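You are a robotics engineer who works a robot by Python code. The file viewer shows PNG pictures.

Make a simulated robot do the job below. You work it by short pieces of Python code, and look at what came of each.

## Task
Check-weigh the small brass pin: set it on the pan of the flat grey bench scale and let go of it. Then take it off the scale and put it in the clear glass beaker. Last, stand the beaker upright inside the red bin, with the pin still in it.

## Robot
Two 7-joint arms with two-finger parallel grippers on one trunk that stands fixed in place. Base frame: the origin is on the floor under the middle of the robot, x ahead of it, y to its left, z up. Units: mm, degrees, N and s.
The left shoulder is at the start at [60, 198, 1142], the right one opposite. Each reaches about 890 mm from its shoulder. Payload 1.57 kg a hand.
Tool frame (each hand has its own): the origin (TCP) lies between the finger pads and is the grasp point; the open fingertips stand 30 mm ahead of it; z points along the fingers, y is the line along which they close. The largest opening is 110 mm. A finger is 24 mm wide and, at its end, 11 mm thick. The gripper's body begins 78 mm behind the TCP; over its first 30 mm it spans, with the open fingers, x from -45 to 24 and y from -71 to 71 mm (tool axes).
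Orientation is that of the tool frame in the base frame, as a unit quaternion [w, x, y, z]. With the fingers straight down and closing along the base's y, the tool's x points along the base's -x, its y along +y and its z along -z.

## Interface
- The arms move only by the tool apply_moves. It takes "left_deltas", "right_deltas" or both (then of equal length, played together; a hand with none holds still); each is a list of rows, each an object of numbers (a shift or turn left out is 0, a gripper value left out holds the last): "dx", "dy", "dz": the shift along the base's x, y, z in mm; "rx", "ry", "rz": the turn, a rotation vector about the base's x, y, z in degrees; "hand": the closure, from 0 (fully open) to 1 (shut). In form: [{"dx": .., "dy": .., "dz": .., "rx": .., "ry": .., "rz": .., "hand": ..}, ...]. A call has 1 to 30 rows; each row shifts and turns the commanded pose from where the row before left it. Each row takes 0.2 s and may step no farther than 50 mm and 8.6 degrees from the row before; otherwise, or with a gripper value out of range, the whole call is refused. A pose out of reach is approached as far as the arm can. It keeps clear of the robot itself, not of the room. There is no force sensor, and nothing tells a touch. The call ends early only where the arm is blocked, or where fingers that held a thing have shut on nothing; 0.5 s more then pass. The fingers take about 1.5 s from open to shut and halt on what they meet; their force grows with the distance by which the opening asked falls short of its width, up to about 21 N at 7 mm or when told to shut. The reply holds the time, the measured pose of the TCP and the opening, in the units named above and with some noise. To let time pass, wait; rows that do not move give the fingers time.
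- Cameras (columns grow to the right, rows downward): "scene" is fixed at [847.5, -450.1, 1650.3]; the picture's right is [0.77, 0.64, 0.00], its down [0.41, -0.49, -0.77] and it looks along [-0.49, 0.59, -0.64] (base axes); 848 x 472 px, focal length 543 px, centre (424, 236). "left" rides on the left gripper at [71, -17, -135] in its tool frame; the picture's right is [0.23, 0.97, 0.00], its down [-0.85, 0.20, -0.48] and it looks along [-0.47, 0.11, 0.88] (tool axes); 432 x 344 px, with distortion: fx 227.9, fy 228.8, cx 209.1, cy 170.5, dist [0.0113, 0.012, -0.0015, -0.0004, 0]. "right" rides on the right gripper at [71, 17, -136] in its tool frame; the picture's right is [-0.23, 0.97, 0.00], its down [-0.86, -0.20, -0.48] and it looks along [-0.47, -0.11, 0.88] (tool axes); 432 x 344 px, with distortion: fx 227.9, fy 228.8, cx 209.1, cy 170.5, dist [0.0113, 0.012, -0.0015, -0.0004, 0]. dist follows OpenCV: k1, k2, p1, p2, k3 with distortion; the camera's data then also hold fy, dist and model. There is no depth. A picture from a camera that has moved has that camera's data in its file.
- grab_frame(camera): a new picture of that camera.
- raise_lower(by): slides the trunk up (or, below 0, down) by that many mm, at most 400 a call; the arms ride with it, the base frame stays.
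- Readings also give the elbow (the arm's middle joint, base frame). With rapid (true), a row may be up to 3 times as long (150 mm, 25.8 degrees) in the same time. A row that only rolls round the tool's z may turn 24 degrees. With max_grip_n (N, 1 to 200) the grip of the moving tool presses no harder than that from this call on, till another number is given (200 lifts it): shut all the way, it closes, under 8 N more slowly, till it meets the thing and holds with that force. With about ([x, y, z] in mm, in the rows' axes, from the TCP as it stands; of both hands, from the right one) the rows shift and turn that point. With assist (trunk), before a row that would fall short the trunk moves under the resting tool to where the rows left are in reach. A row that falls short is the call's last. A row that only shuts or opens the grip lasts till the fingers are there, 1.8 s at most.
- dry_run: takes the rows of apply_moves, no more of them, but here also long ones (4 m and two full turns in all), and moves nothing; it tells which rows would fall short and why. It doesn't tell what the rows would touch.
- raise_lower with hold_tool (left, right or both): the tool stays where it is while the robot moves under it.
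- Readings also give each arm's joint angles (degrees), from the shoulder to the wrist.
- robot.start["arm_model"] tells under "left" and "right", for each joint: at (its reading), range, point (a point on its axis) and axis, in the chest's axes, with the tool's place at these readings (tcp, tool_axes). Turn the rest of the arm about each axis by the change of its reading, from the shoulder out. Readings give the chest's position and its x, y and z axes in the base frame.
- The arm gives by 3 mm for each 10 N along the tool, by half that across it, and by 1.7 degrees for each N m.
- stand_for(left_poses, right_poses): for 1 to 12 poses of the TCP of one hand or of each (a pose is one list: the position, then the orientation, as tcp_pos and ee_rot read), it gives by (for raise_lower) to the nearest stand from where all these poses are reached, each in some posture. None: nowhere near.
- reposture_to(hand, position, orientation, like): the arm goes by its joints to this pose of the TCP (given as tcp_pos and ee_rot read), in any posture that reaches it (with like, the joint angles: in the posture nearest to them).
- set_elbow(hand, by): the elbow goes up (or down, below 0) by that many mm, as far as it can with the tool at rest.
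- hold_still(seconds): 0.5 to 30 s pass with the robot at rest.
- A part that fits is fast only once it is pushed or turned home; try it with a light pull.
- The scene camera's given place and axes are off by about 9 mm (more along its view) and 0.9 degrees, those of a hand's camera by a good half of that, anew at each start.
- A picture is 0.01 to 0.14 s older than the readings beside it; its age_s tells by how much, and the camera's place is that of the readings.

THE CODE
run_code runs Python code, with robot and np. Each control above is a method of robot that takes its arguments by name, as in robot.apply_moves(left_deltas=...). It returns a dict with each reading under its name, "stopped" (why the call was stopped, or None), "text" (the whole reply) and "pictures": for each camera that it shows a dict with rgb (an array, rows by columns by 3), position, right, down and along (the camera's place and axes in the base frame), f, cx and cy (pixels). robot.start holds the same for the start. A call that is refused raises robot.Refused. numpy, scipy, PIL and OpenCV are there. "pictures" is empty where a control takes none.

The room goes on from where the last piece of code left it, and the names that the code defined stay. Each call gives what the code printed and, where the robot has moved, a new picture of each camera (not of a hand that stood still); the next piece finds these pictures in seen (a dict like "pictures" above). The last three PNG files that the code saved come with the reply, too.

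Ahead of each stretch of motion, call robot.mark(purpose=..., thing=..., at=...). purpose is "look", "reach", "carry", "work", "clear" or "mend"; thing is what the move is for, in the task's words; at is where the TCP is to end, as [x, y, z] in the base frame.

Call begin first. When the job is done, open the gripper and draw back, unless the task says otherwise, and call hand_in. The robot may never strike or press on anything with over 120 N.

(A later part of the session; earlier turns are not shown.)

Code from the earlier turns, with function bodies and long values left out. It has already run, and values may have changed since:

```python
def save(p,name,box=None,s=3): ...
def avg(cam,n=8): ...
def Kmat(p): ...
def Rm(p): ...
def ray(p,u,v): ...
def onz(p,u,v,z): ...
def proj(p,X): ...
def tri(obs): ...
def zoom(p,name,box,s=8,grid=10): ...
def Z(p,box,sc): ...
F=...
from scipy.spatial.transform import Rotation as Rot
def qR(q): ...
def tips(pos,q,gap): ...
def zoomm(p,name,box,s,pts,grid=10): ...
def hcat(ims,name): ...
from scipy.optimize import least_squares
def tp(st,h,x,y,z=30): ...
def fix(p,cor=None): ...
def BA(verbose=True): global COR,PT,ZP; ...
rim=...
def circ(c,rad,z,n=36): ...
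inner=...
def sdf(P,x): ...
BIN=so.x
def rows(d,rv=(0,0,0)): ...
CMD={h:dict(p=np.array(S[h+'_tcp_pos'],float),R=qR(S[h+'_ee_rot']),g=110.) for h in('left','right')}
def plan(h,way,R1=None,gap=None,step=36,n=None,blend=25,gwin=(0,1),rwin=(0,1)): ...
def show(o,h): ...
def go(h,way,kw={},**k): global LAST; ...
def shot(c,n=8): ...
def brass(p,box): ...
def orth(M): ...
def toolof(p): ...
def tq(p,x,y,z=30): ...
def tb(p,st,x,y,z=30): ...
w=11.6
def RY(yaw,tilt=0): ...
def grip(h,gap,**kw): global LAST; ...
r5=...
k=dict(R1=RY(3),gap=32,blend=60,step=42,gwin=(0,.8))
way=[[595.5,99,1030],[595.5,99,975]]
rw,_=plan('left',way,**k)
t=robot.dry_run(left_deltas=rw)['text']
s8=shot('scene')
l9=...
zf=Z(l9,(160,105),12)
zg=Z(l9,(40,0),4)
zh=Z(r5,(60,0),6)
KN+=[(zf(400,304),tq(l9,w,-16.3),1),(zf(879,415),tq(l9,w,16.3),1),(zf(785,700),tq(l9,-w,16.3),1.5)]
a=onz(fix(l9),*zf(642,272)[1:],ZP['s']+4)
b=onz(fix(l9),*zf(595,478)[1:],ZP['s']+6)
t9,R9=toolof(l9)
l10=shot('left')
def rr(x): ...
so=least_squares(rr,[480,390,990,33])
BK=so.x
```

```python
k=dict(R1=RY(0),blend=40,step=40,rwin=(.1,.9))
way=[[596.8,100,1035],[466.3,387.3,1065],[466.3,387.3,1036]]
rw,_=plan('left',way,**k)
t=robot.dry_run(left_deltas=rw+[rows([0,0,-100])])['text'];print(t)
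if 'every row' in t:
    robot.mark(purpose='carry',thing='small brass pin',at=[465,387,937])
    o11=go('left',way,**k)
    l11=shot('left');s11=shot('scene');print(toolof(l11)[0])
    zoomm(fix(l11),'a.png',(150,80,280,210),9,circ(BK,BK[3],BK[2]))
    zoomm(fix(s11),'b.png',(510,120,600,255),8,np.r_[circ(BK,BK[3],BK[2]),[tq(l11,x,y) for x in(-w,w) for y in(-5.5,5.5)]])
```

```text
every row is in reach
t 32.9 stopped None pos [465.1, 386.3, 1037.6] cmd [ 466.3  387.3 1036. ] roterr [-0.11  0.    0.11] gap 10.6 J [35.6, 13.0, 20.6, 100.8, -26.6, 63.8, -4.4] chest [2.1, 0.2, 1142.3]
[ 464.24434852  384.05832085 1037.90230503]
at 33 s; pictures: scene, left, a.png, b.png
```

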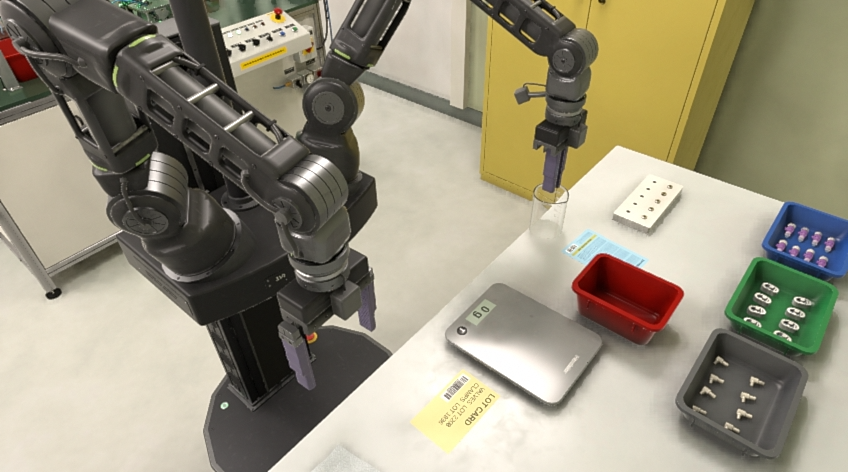

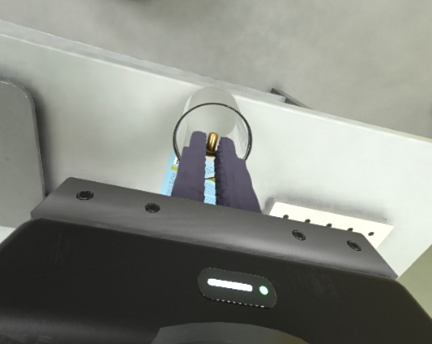

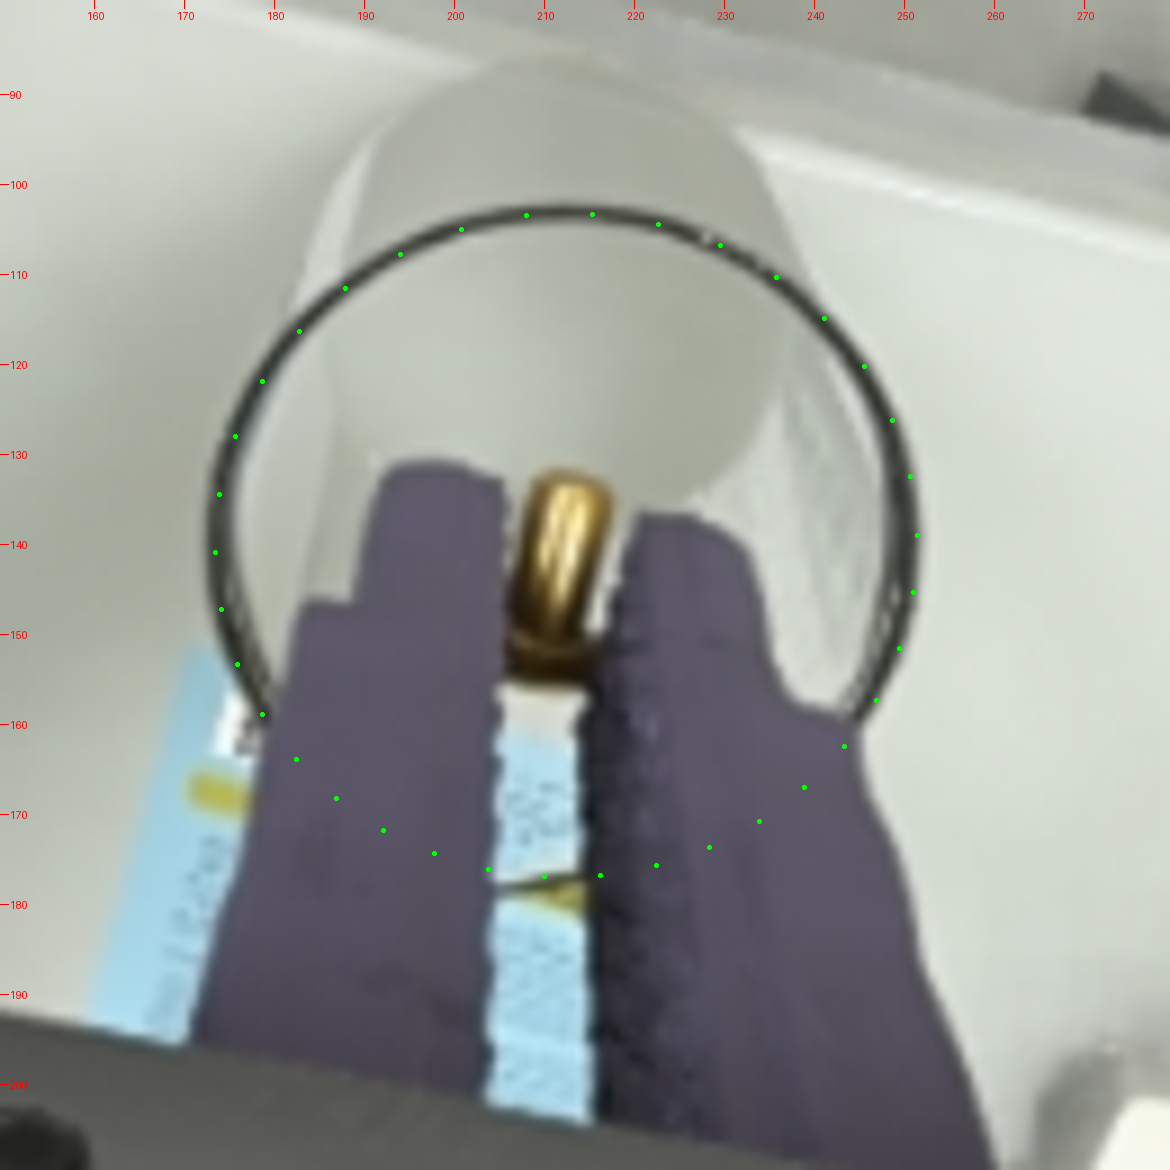

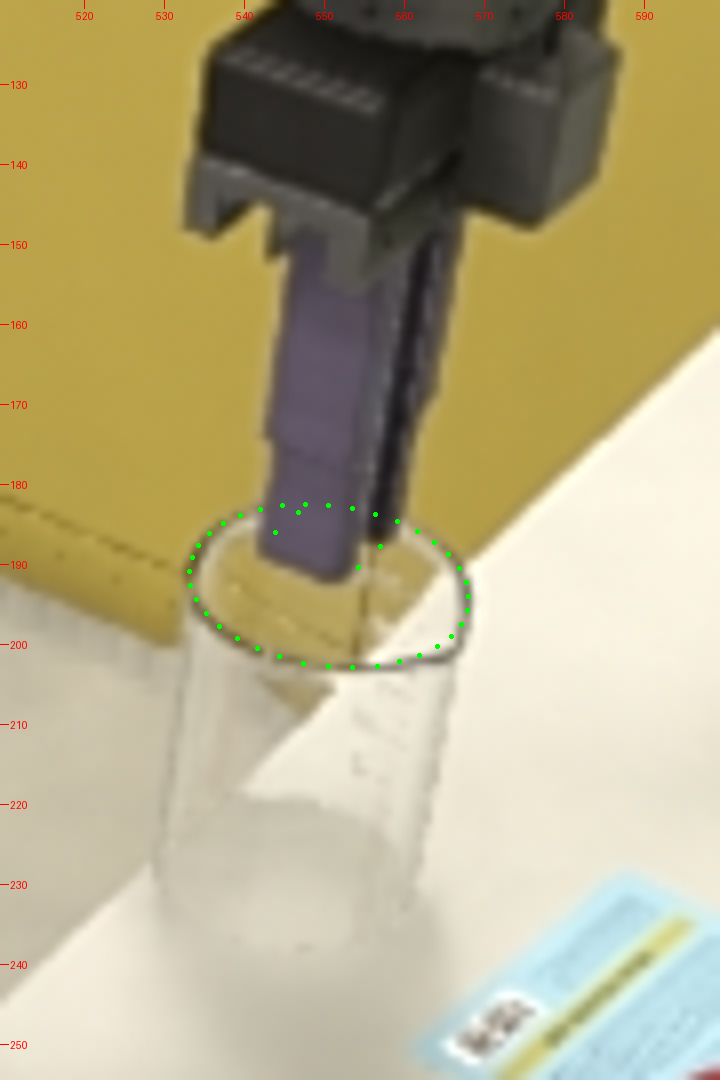

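```python
o12=go('left',[[467,389.3,1015],[467,389.3,935.6]],step=20,blend=10)
l12=shot('left');s12=shot('scene');print(toolof(l12)[0])
zoomm(fix(l12),'a.png',(100,90,320,260),6,np.r_[circ(BK,BK[3],BK[2]),circ(BK,32,900)])
zoomm(fix(s12),'b.png',(510,160,600,255),10,np.r_[circ(BK,BK[3],BK[2]),circ(BK,33,899.3)])
```

```text
t 35.0 stopped None pos [464.9, 388.3, 937.7] cmd [467.  389.3 935.6] roterr [-0.11  0.    0.11] gap 10.6 J [38.7, 22.2, 19.6, 105.5, -34.1, 51.1, 0.4] chest [1.9, 1.2, 1140.2]
[463.92037558 387.86453396 937.5569649 ]
at 35 s; pictures: scene, left, a.png, b.png
```

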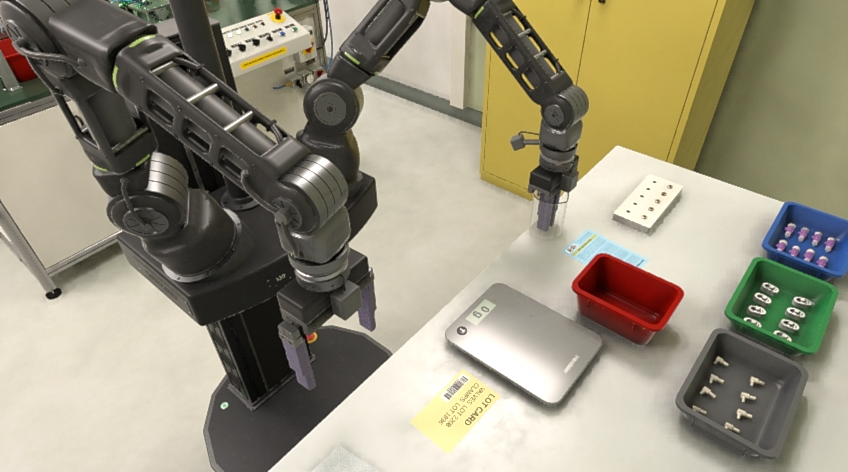

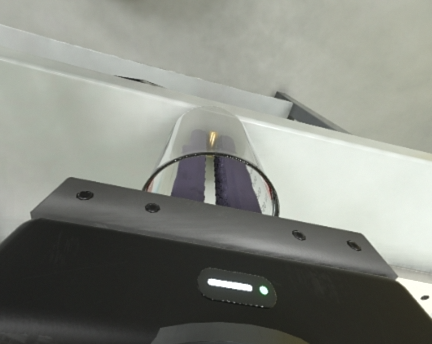

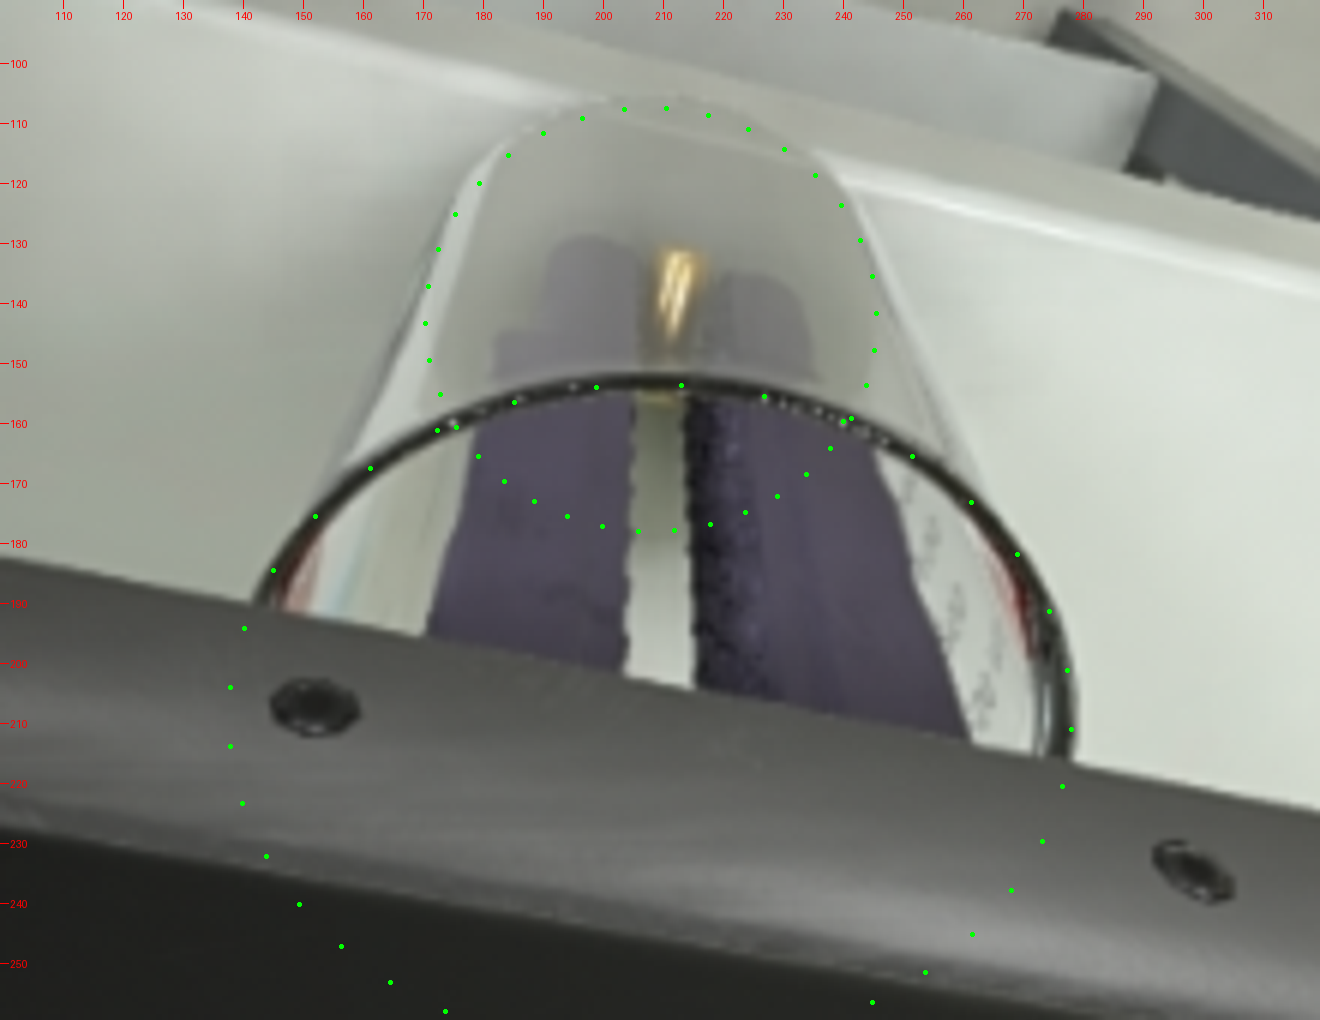

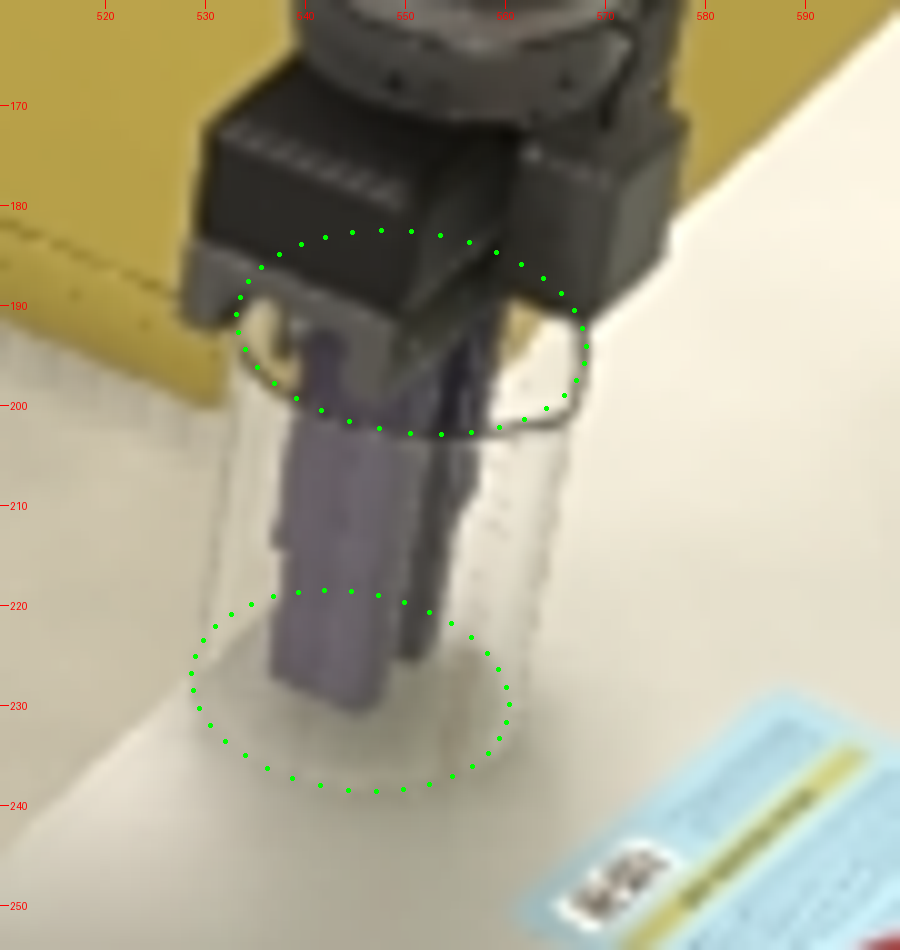

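```python
o=go('left',[[467,388.4,934]],n=2)
robot.mark(purpose='clear',thing='small brass pin',at=[465,387,1036])
o=grip('left',16.5)
l13=shot('left',3)
zoom(l13,'c.png',(150,90,280,220),6)
o14=go('left',[[466.5,388.4,1036]],step=24)
l14=shot('left');s14=shot('scene');print(toolof(l14)[0])
zoomm(fix(l14),'a.png',(150,80,280,210),8,circ(BK,BK[3],BK[2]))
zoomm(fix(s14),'b.png',(510,160,600,255),10,np.r_[circ(BK,BK[3],BK[2])])
```

```text
t 35.7 stopped None pos [465.2, 388.9, 934.6] cmd [467.  388.4 934. ] roterr [-0.11  0.    0.11] gap 10.6 J [38.5, 22.6, 19.5, 105.4, -34.3, 50.9, 0.7] chest [1.9, 1.2, 1140.2]
t 36.4 stopped None pos [465.4, 388.9, 934.6] cmd [467.  388.4 934. ] roterr [-0.23  0.    0.11] gap 16.9 J [38.5, 22.6, 19.5, 105.3, -34.3, 51.0, 0.7] chest [1.9, 1.2, 1140.2]
t 38.2 stopped None pos [466.8, 387.3, 1037.9] cmd [ 466.5  388.4 1036. ] roterr [-0.11  0.    0.11] gap 16.9 J [36.9, 13.3, 22.1, 100.3, -27.0, 64.3, -4.2] chest [1.8, 1.1, 1140.2]
[ 465.60502188  385.00263002 1039.02579678]
at 38 s; pictures: scene, left, c.png, a.png, b.png
```

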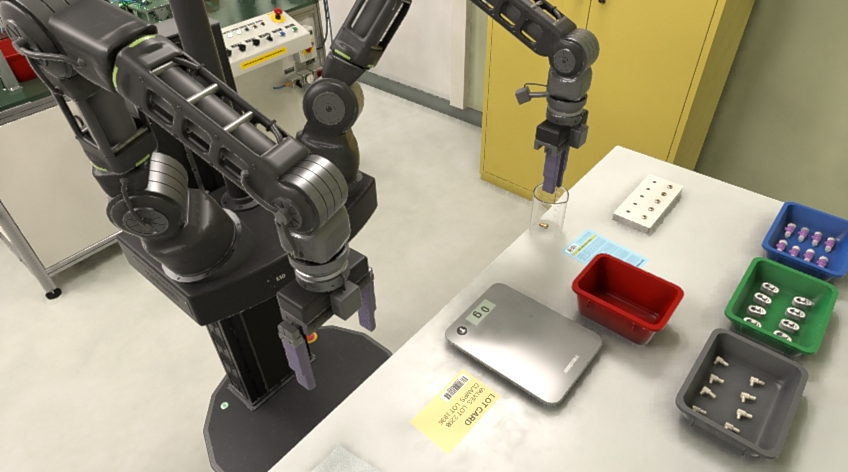

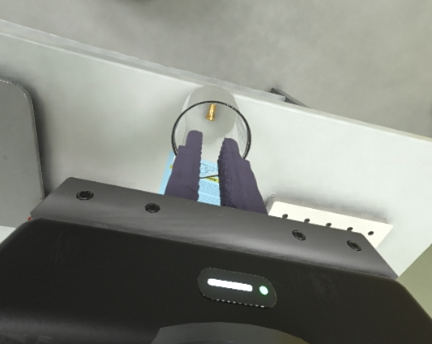

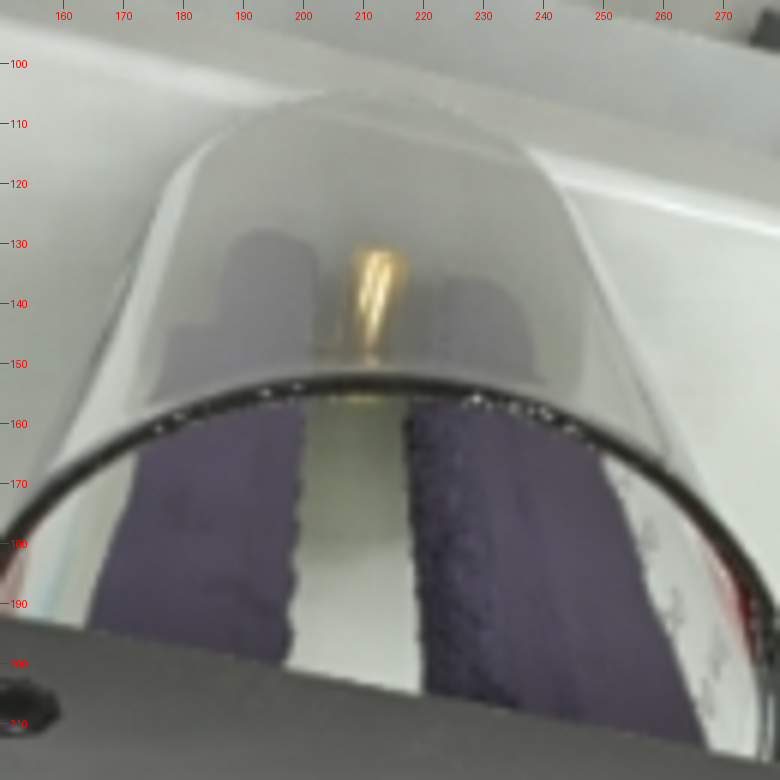

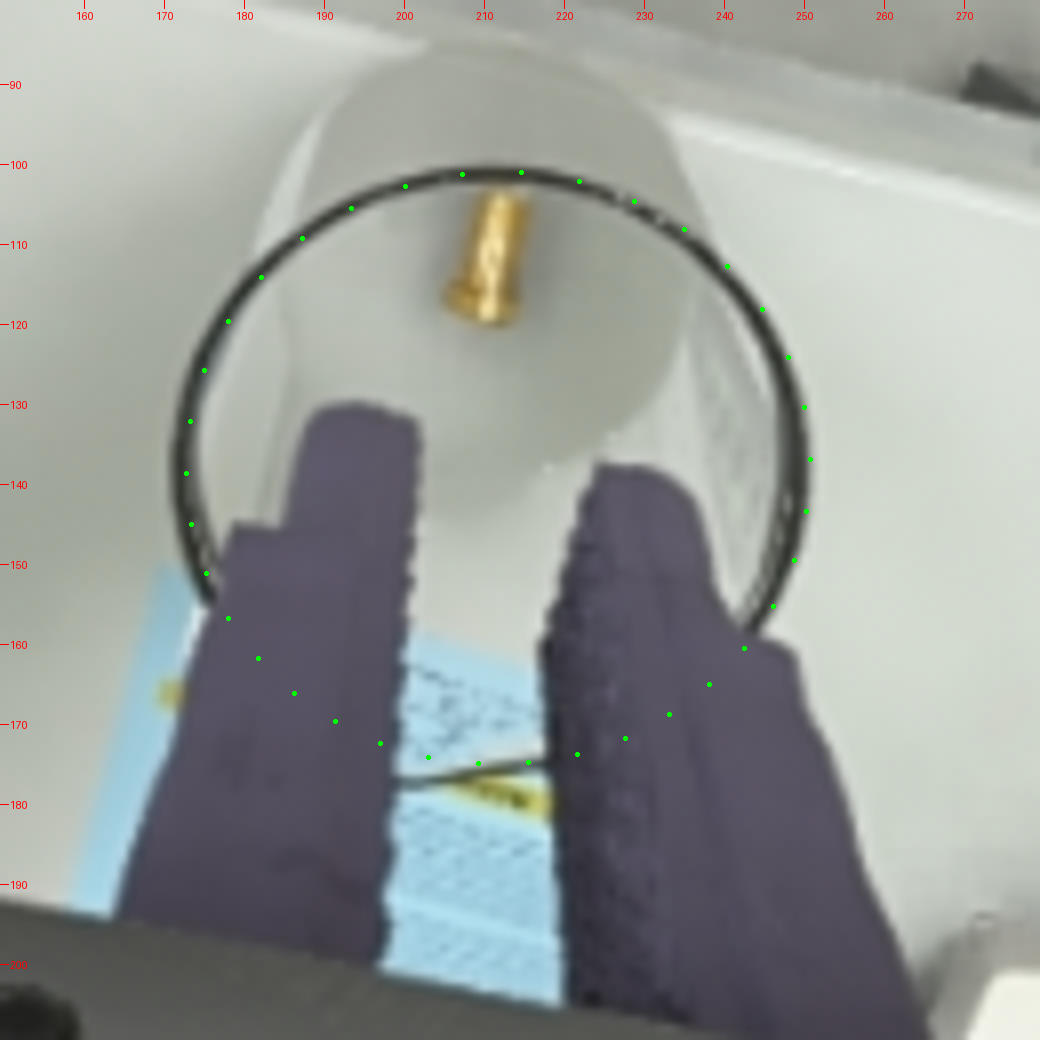

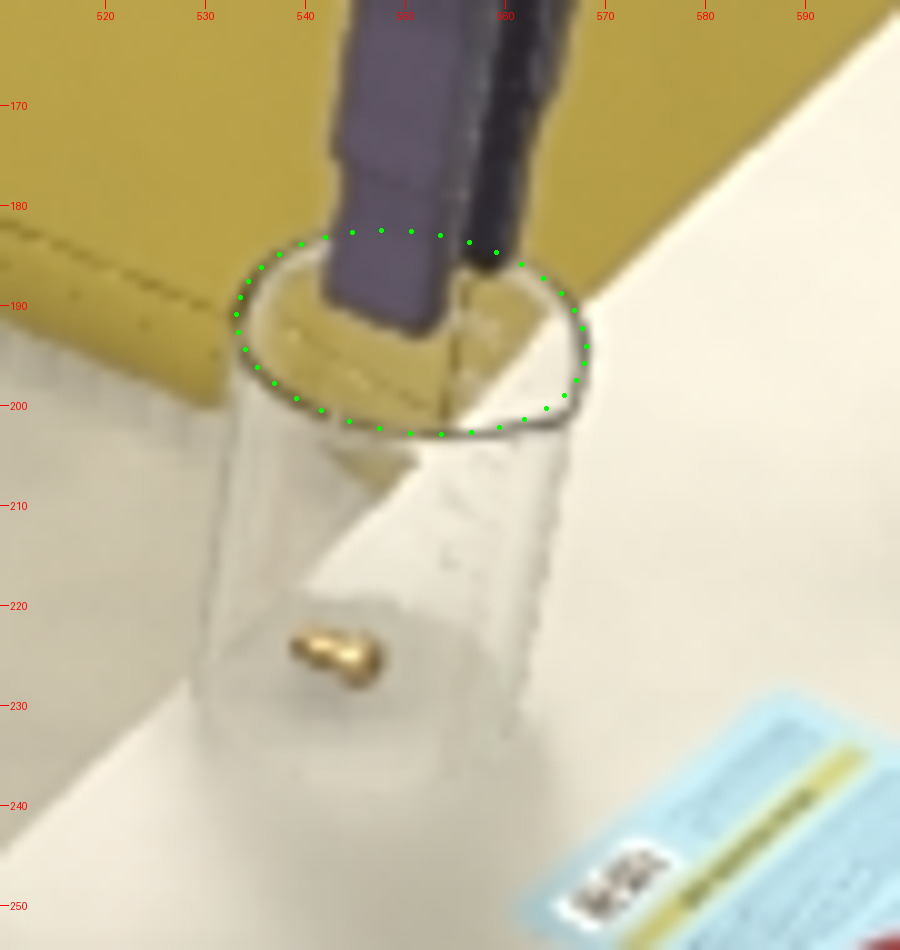

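```python
rw,new=plan('left',[[463.3,389,1031]],R1=RY(0,18),gap=92,n=6,gwin=(0,.3))
t=robot.dry_run(left_deltas=rw+[rows([0,0,-38]),rows([0,0,95]),rows([222,-129,0]),rows([0,0,-92])])['text'];print(t)
if 'every row' in t:
    robot.mark(purpose='reach',thing='clear glass beaker',at=[462,387,995])
    o=go('left',[[463.3,389,1031]],R1=RY(0,18),gap=92,n=6,gwin=(0,.3))
    if o['left_finger_gap']>86:
        o15=go('left',[[463.3,389,993]],n=4)
    l15=shot('left');s15=shot('scene');print(toolof(l15)[0])
    zoomm(fix(l15),'a.png',(120,70,310,230),7,circ(BK,BK[3],BK[2]))
    zoomm(fix(s15),'b.png',(500,150,600,255),9,np.r_[circ(BK,BK[3],BK[2])])
    so=least_squares(lambda x:[sdf(onz(fix(p),u,v,x[2]),x) for p,u,v in inner],BIN);BIN=so.x;print(BIN.round(1))
    def rrect(x,z=None,n=5):
        o=[]
        for k,(sx,sy) in enumerate([(1,1),(-1,1),(-1,-1),(1,-1)]):
            for a in np.radians(np.linspace(90*k,90*k+90,n)):o.append([sx*(x[3]-x[6])+x[6]*np.cos(a),sy*(x[4]-x[6])+x[6]*np.sin(a),0])
        o=np.array(o);e=[o[n*k-1]+(o[n*k]-o[n*k-1])*f for k in range(4) for f in(.2,.4,.6,.8)]
        return Rot.from_euler('z',x[5],degrees=True).apply(np.r_[o,e])+[x[0],x[1],x[2] if z is None else z]
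    hcat([zoomm(fix(l9),'c.png',(280,180,432,290),5,rrect(BIN)),zoomm(fix(s15),'c.png',(560,240,700,355),6,rrect(BIN))],'c.png')
```

```text
every row is in reach
t 39.7 stopped None pos [462.0, 388.6, 1033.1] cmd [ 463.3  389.  1031. ] roterr [-0.02  0.05  0.11] gap 92.3 J [42.7, 0.9, 20.3, 117.3, -17.7, 38.5, -13.9] chest [1.7, 1.1, 1140.2]
t 40.9 stopped None pos [462.4, 390.5, 992.3] cmd [463.3 389.  993. ] roterr [-0.02  0.05  0.11] gap 92.3 J [42.8, 5.3, 18.8, 119.4, -21.7, 32.4, -11.5] chest [1.7, 1.2, 1140.2]
[462.4858012  388.4096526  993.15201938]
[6.887e+02 2.598e+02 9.699e+02 7.140e+01 5.310e+01 9.000e-01 1.760e+01]
at 41 s; pictures: scene, left, a.png, b.png, c.png
```

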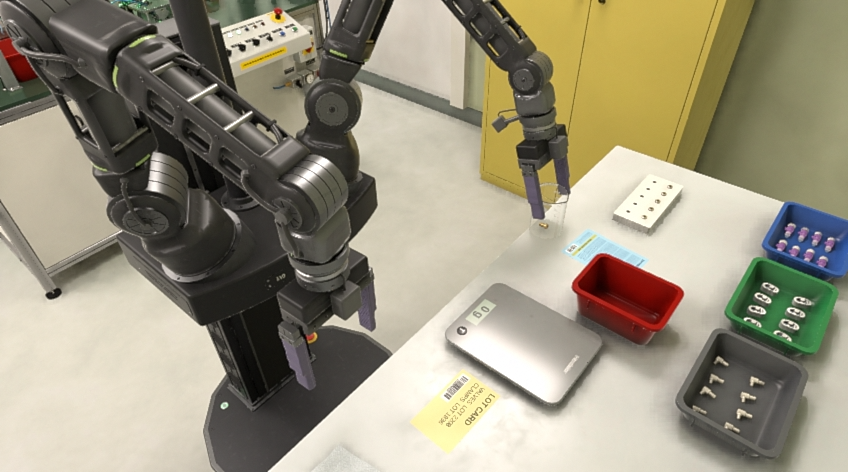

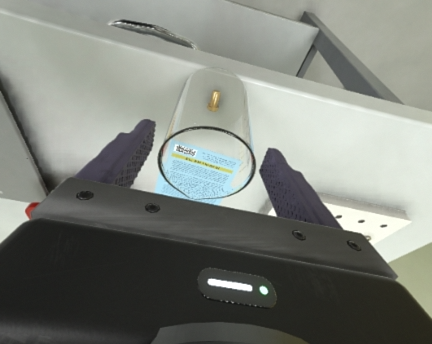

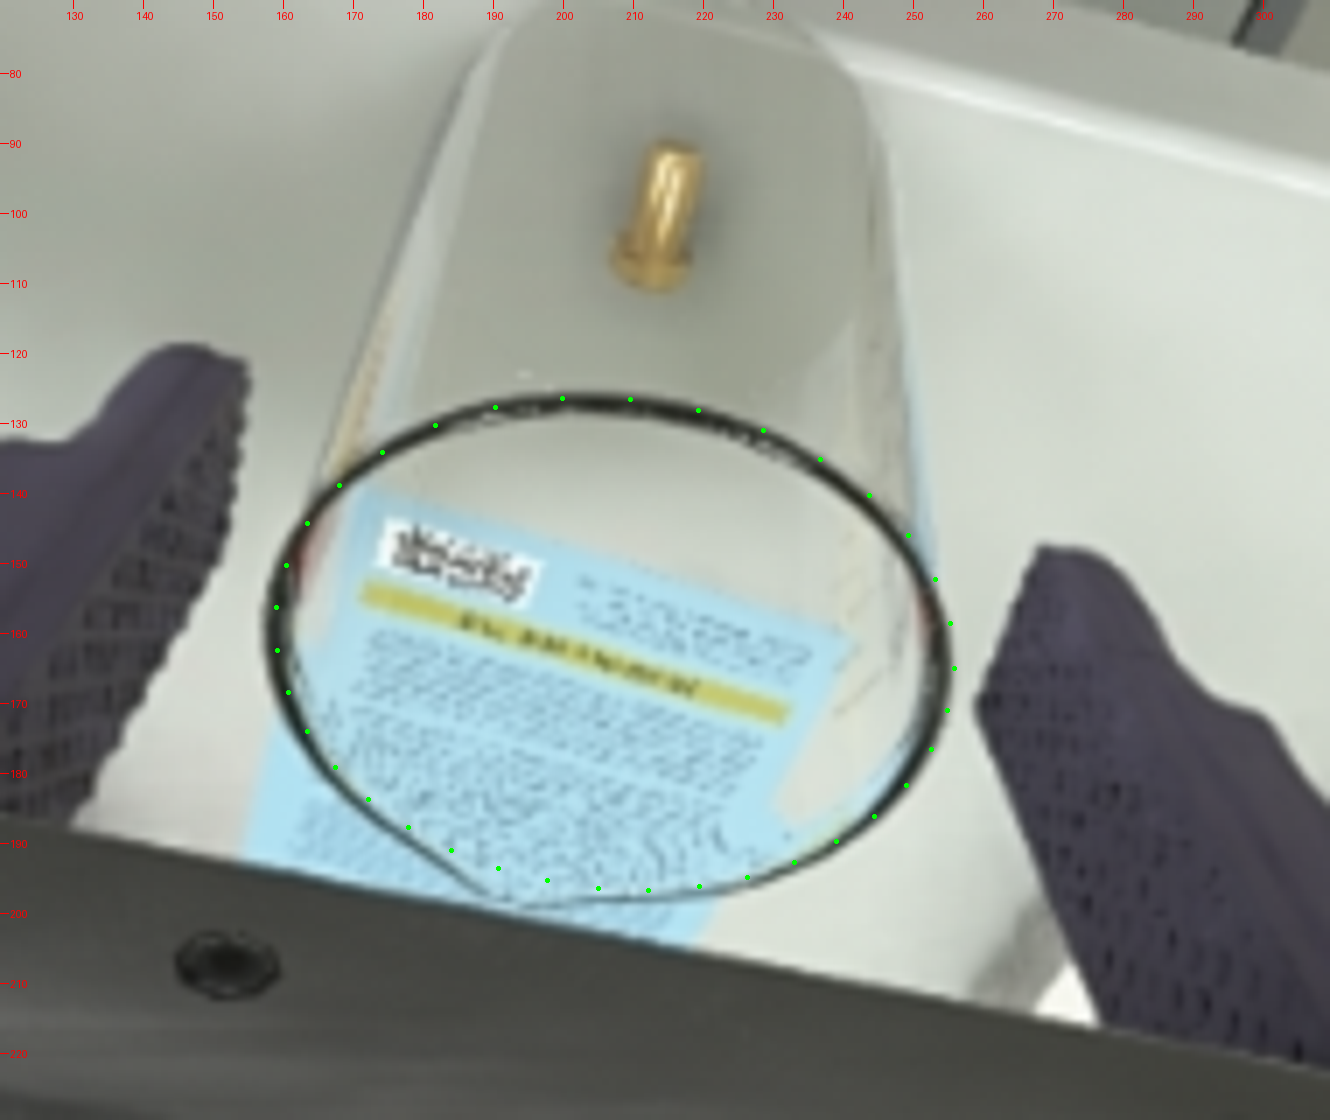

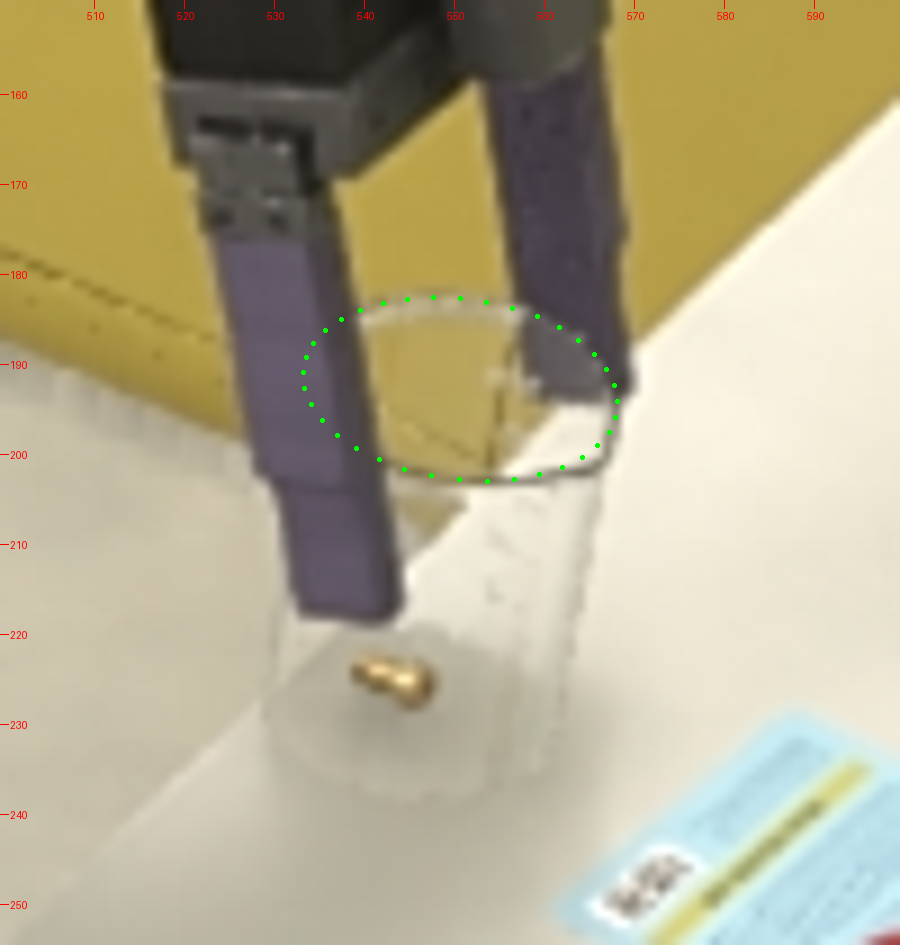

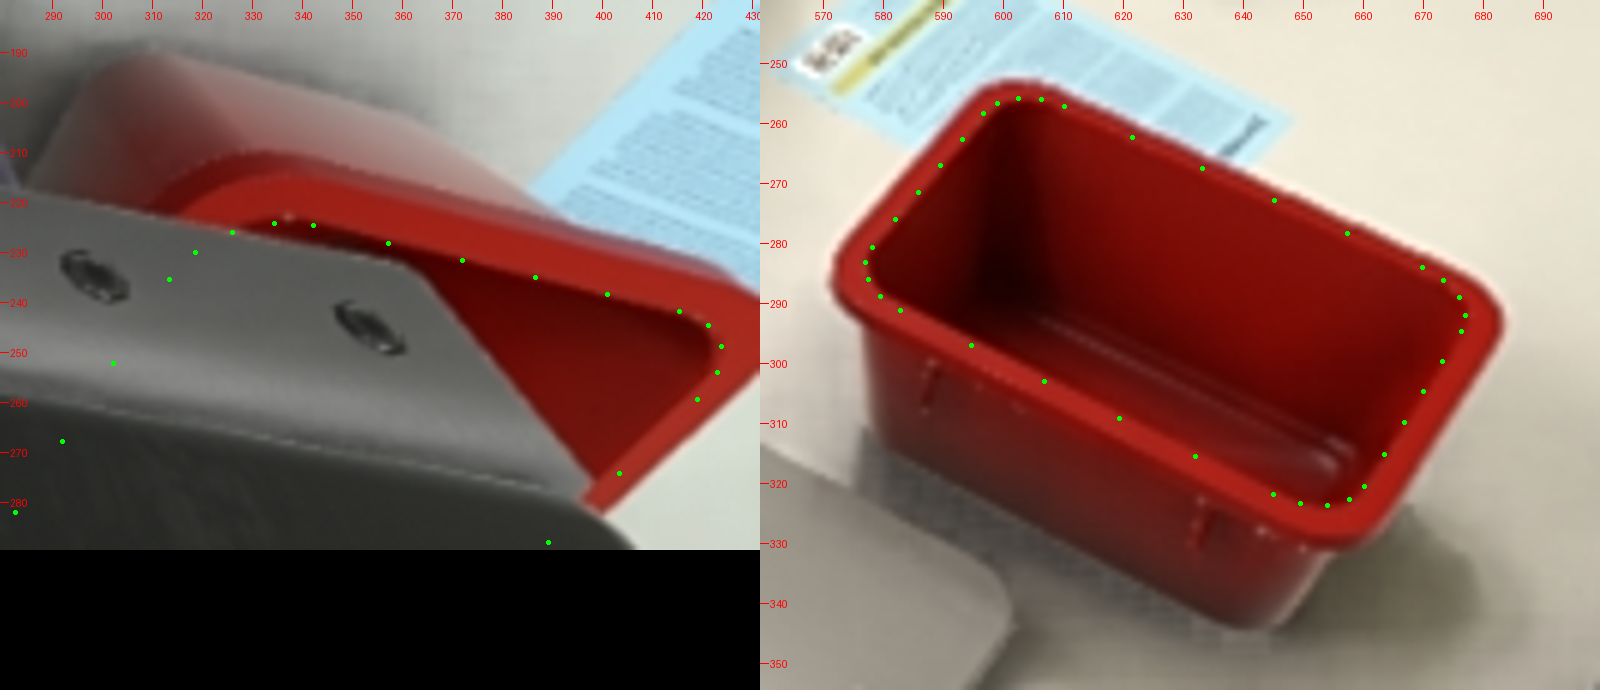

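```python
o16=robot.apply_moves(left_deltas=[dict(dy=-1.2,dz=1.5,hand=1-84/110),dict(dy=-1.1,dz=1.5,hand=1-77/110),dict(hand=1)],max_grip_n=12)
CMD['left']['p']=CMD['left']['p']+[0,-2.3,3];CMD['left']['g']=0;show(o16,'left')
l16=shot('left');s16=shot('scene');print(toolof(l16)[0])
zoomm(fix(l16),'a.png',(120,60,310,230),6,circ(BK,BK[3],BK[2]))
zoomm(fix(s16),'b.png',(500,150,600,255),8,np.r_[circ(BK,BK[3],BK[2]),circ(BK,33,899.3)])
```

```text
t 43.2 stopped None pos [461.9, 387.3, 996.4] cmd [463.3 386.7 996. ] roterr [0.1  0.17 0.13] gap 70.3 J [42.5, 4.6, 18.9, 119.7, -21.6, 32.9, -11.2] chest [1.4, 1.1, 1140.2]
[460.59318146 385.72002334 997.32292307]
at 43 s; pictures: scene, left, a.png, b.png
```

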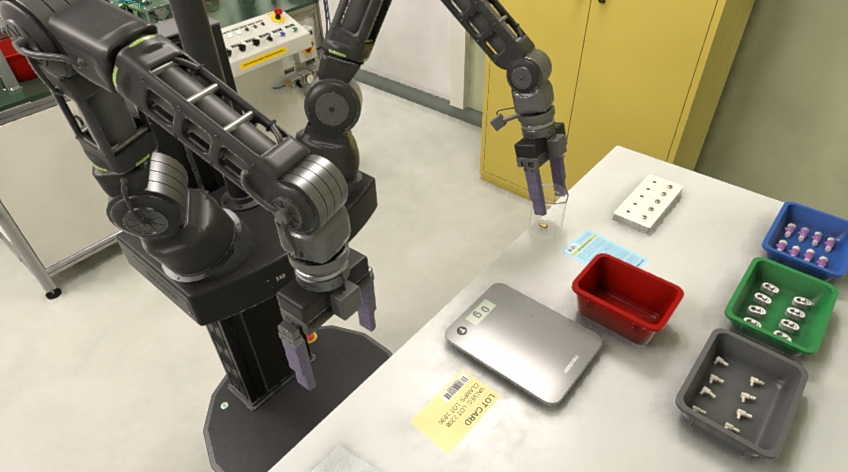

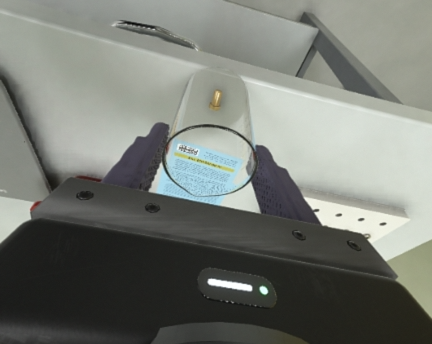

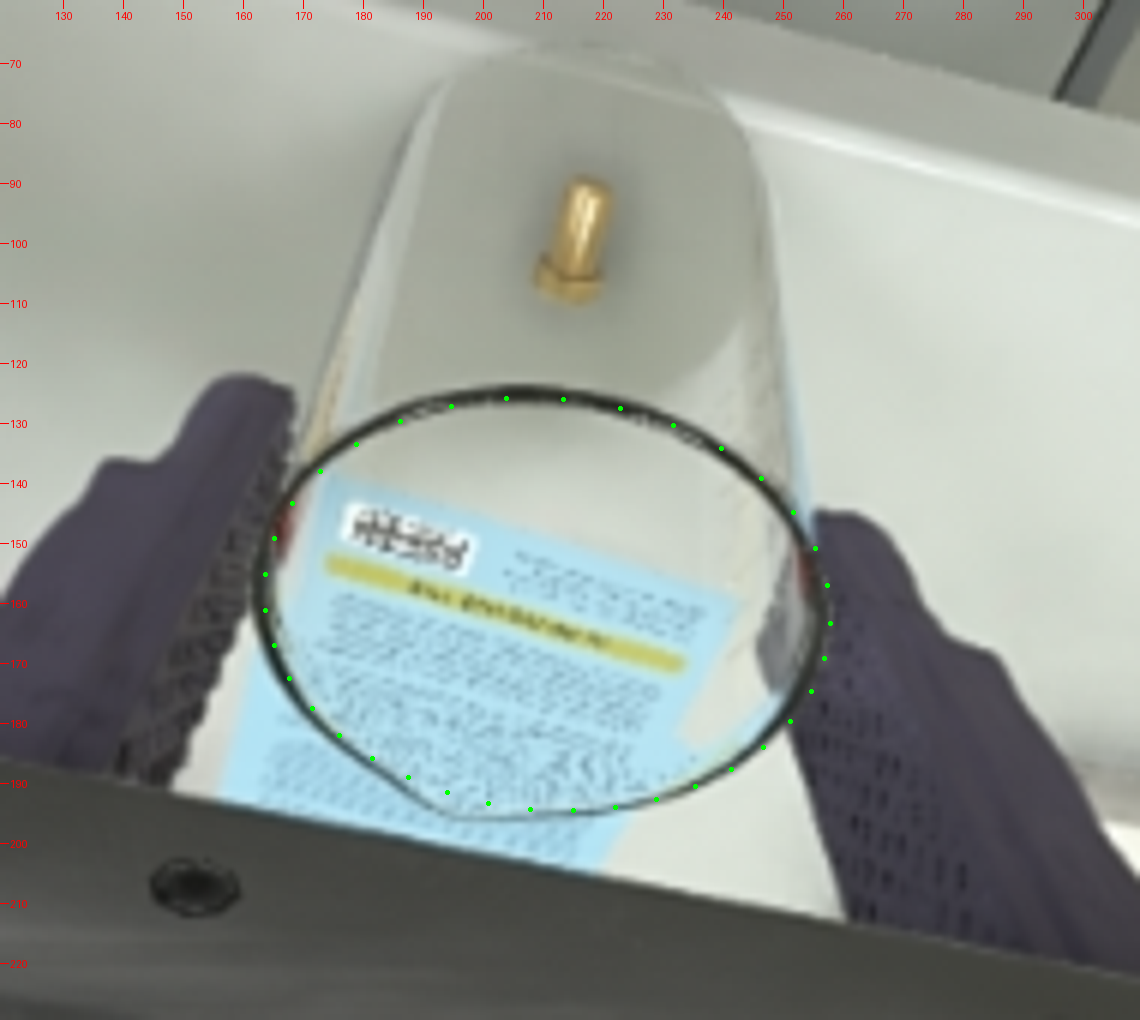

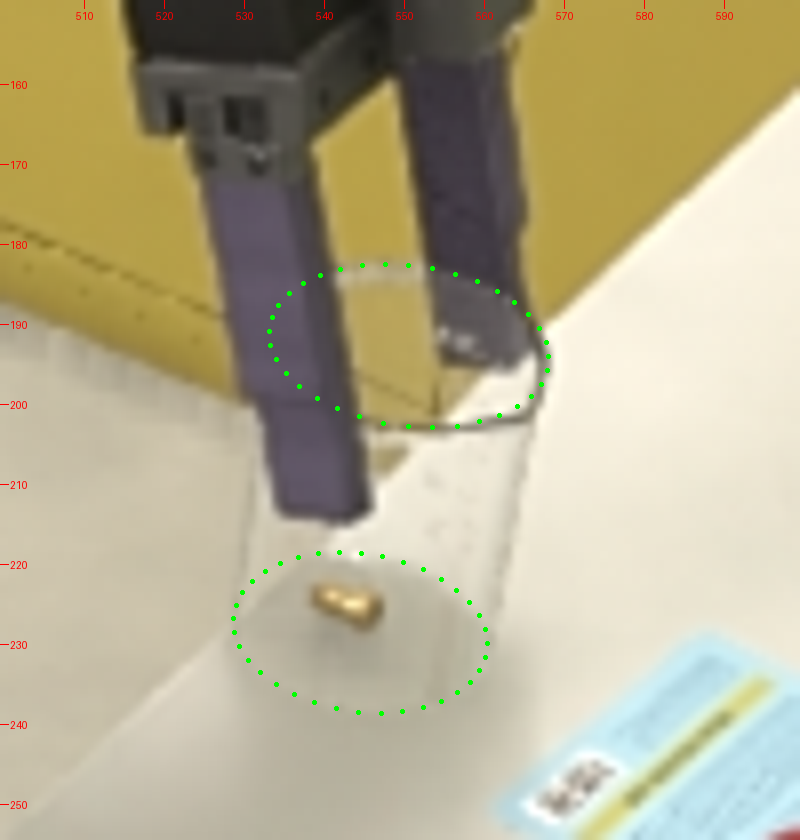

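```python
k=dict(blend=50,step=32)
way=[[463.3,386.7,1094],[687,260.6,1100],[687,260.6,1076]]
rw,_=plan('left',way,**k)
t=robot.dry_run(left_deltas=rw+[rows([0,0,-78])])['text'];print(len(rw),t)
if 'every row' in t:
    robot.mark(purpose='carry',thing='clear glass beaker',at=[685.5,259.5,999])
    o17=go('left',way,**k)
    l17=shot('left');s17=shot('scene');t17=toolof(l17)[0];print(t17)
    c=BK[:3]+t17-toolof(l16)[0]
    pts=np.r_[rrect(BIN),circ(c,BK[3],c[2]),circ(c,33,c[2]-94)]
    zoomm(fix(l17),'a.png',(110,0,320,210),6,pts)
    zoomm(fix(s17),'b.png',(560,190,710,355),7,pts)
```

```text
17 every row is in reach
t 47.6 stopped None pos [687.3, 260.3, 1076.4] cmd [ 687.   260.6 1076. ] roterr [-0.02  0.28  0.11] gap 70.2 J [14.8, 39.8, 25.6, 65.8, -40.8, 64.2, 14.1] chest [2.6, -0.0, 1141.9]
[ 687.2538797   259.42723898 1077.10061247]
at 48 s; pictures: scene, left, a.png, b.png
```

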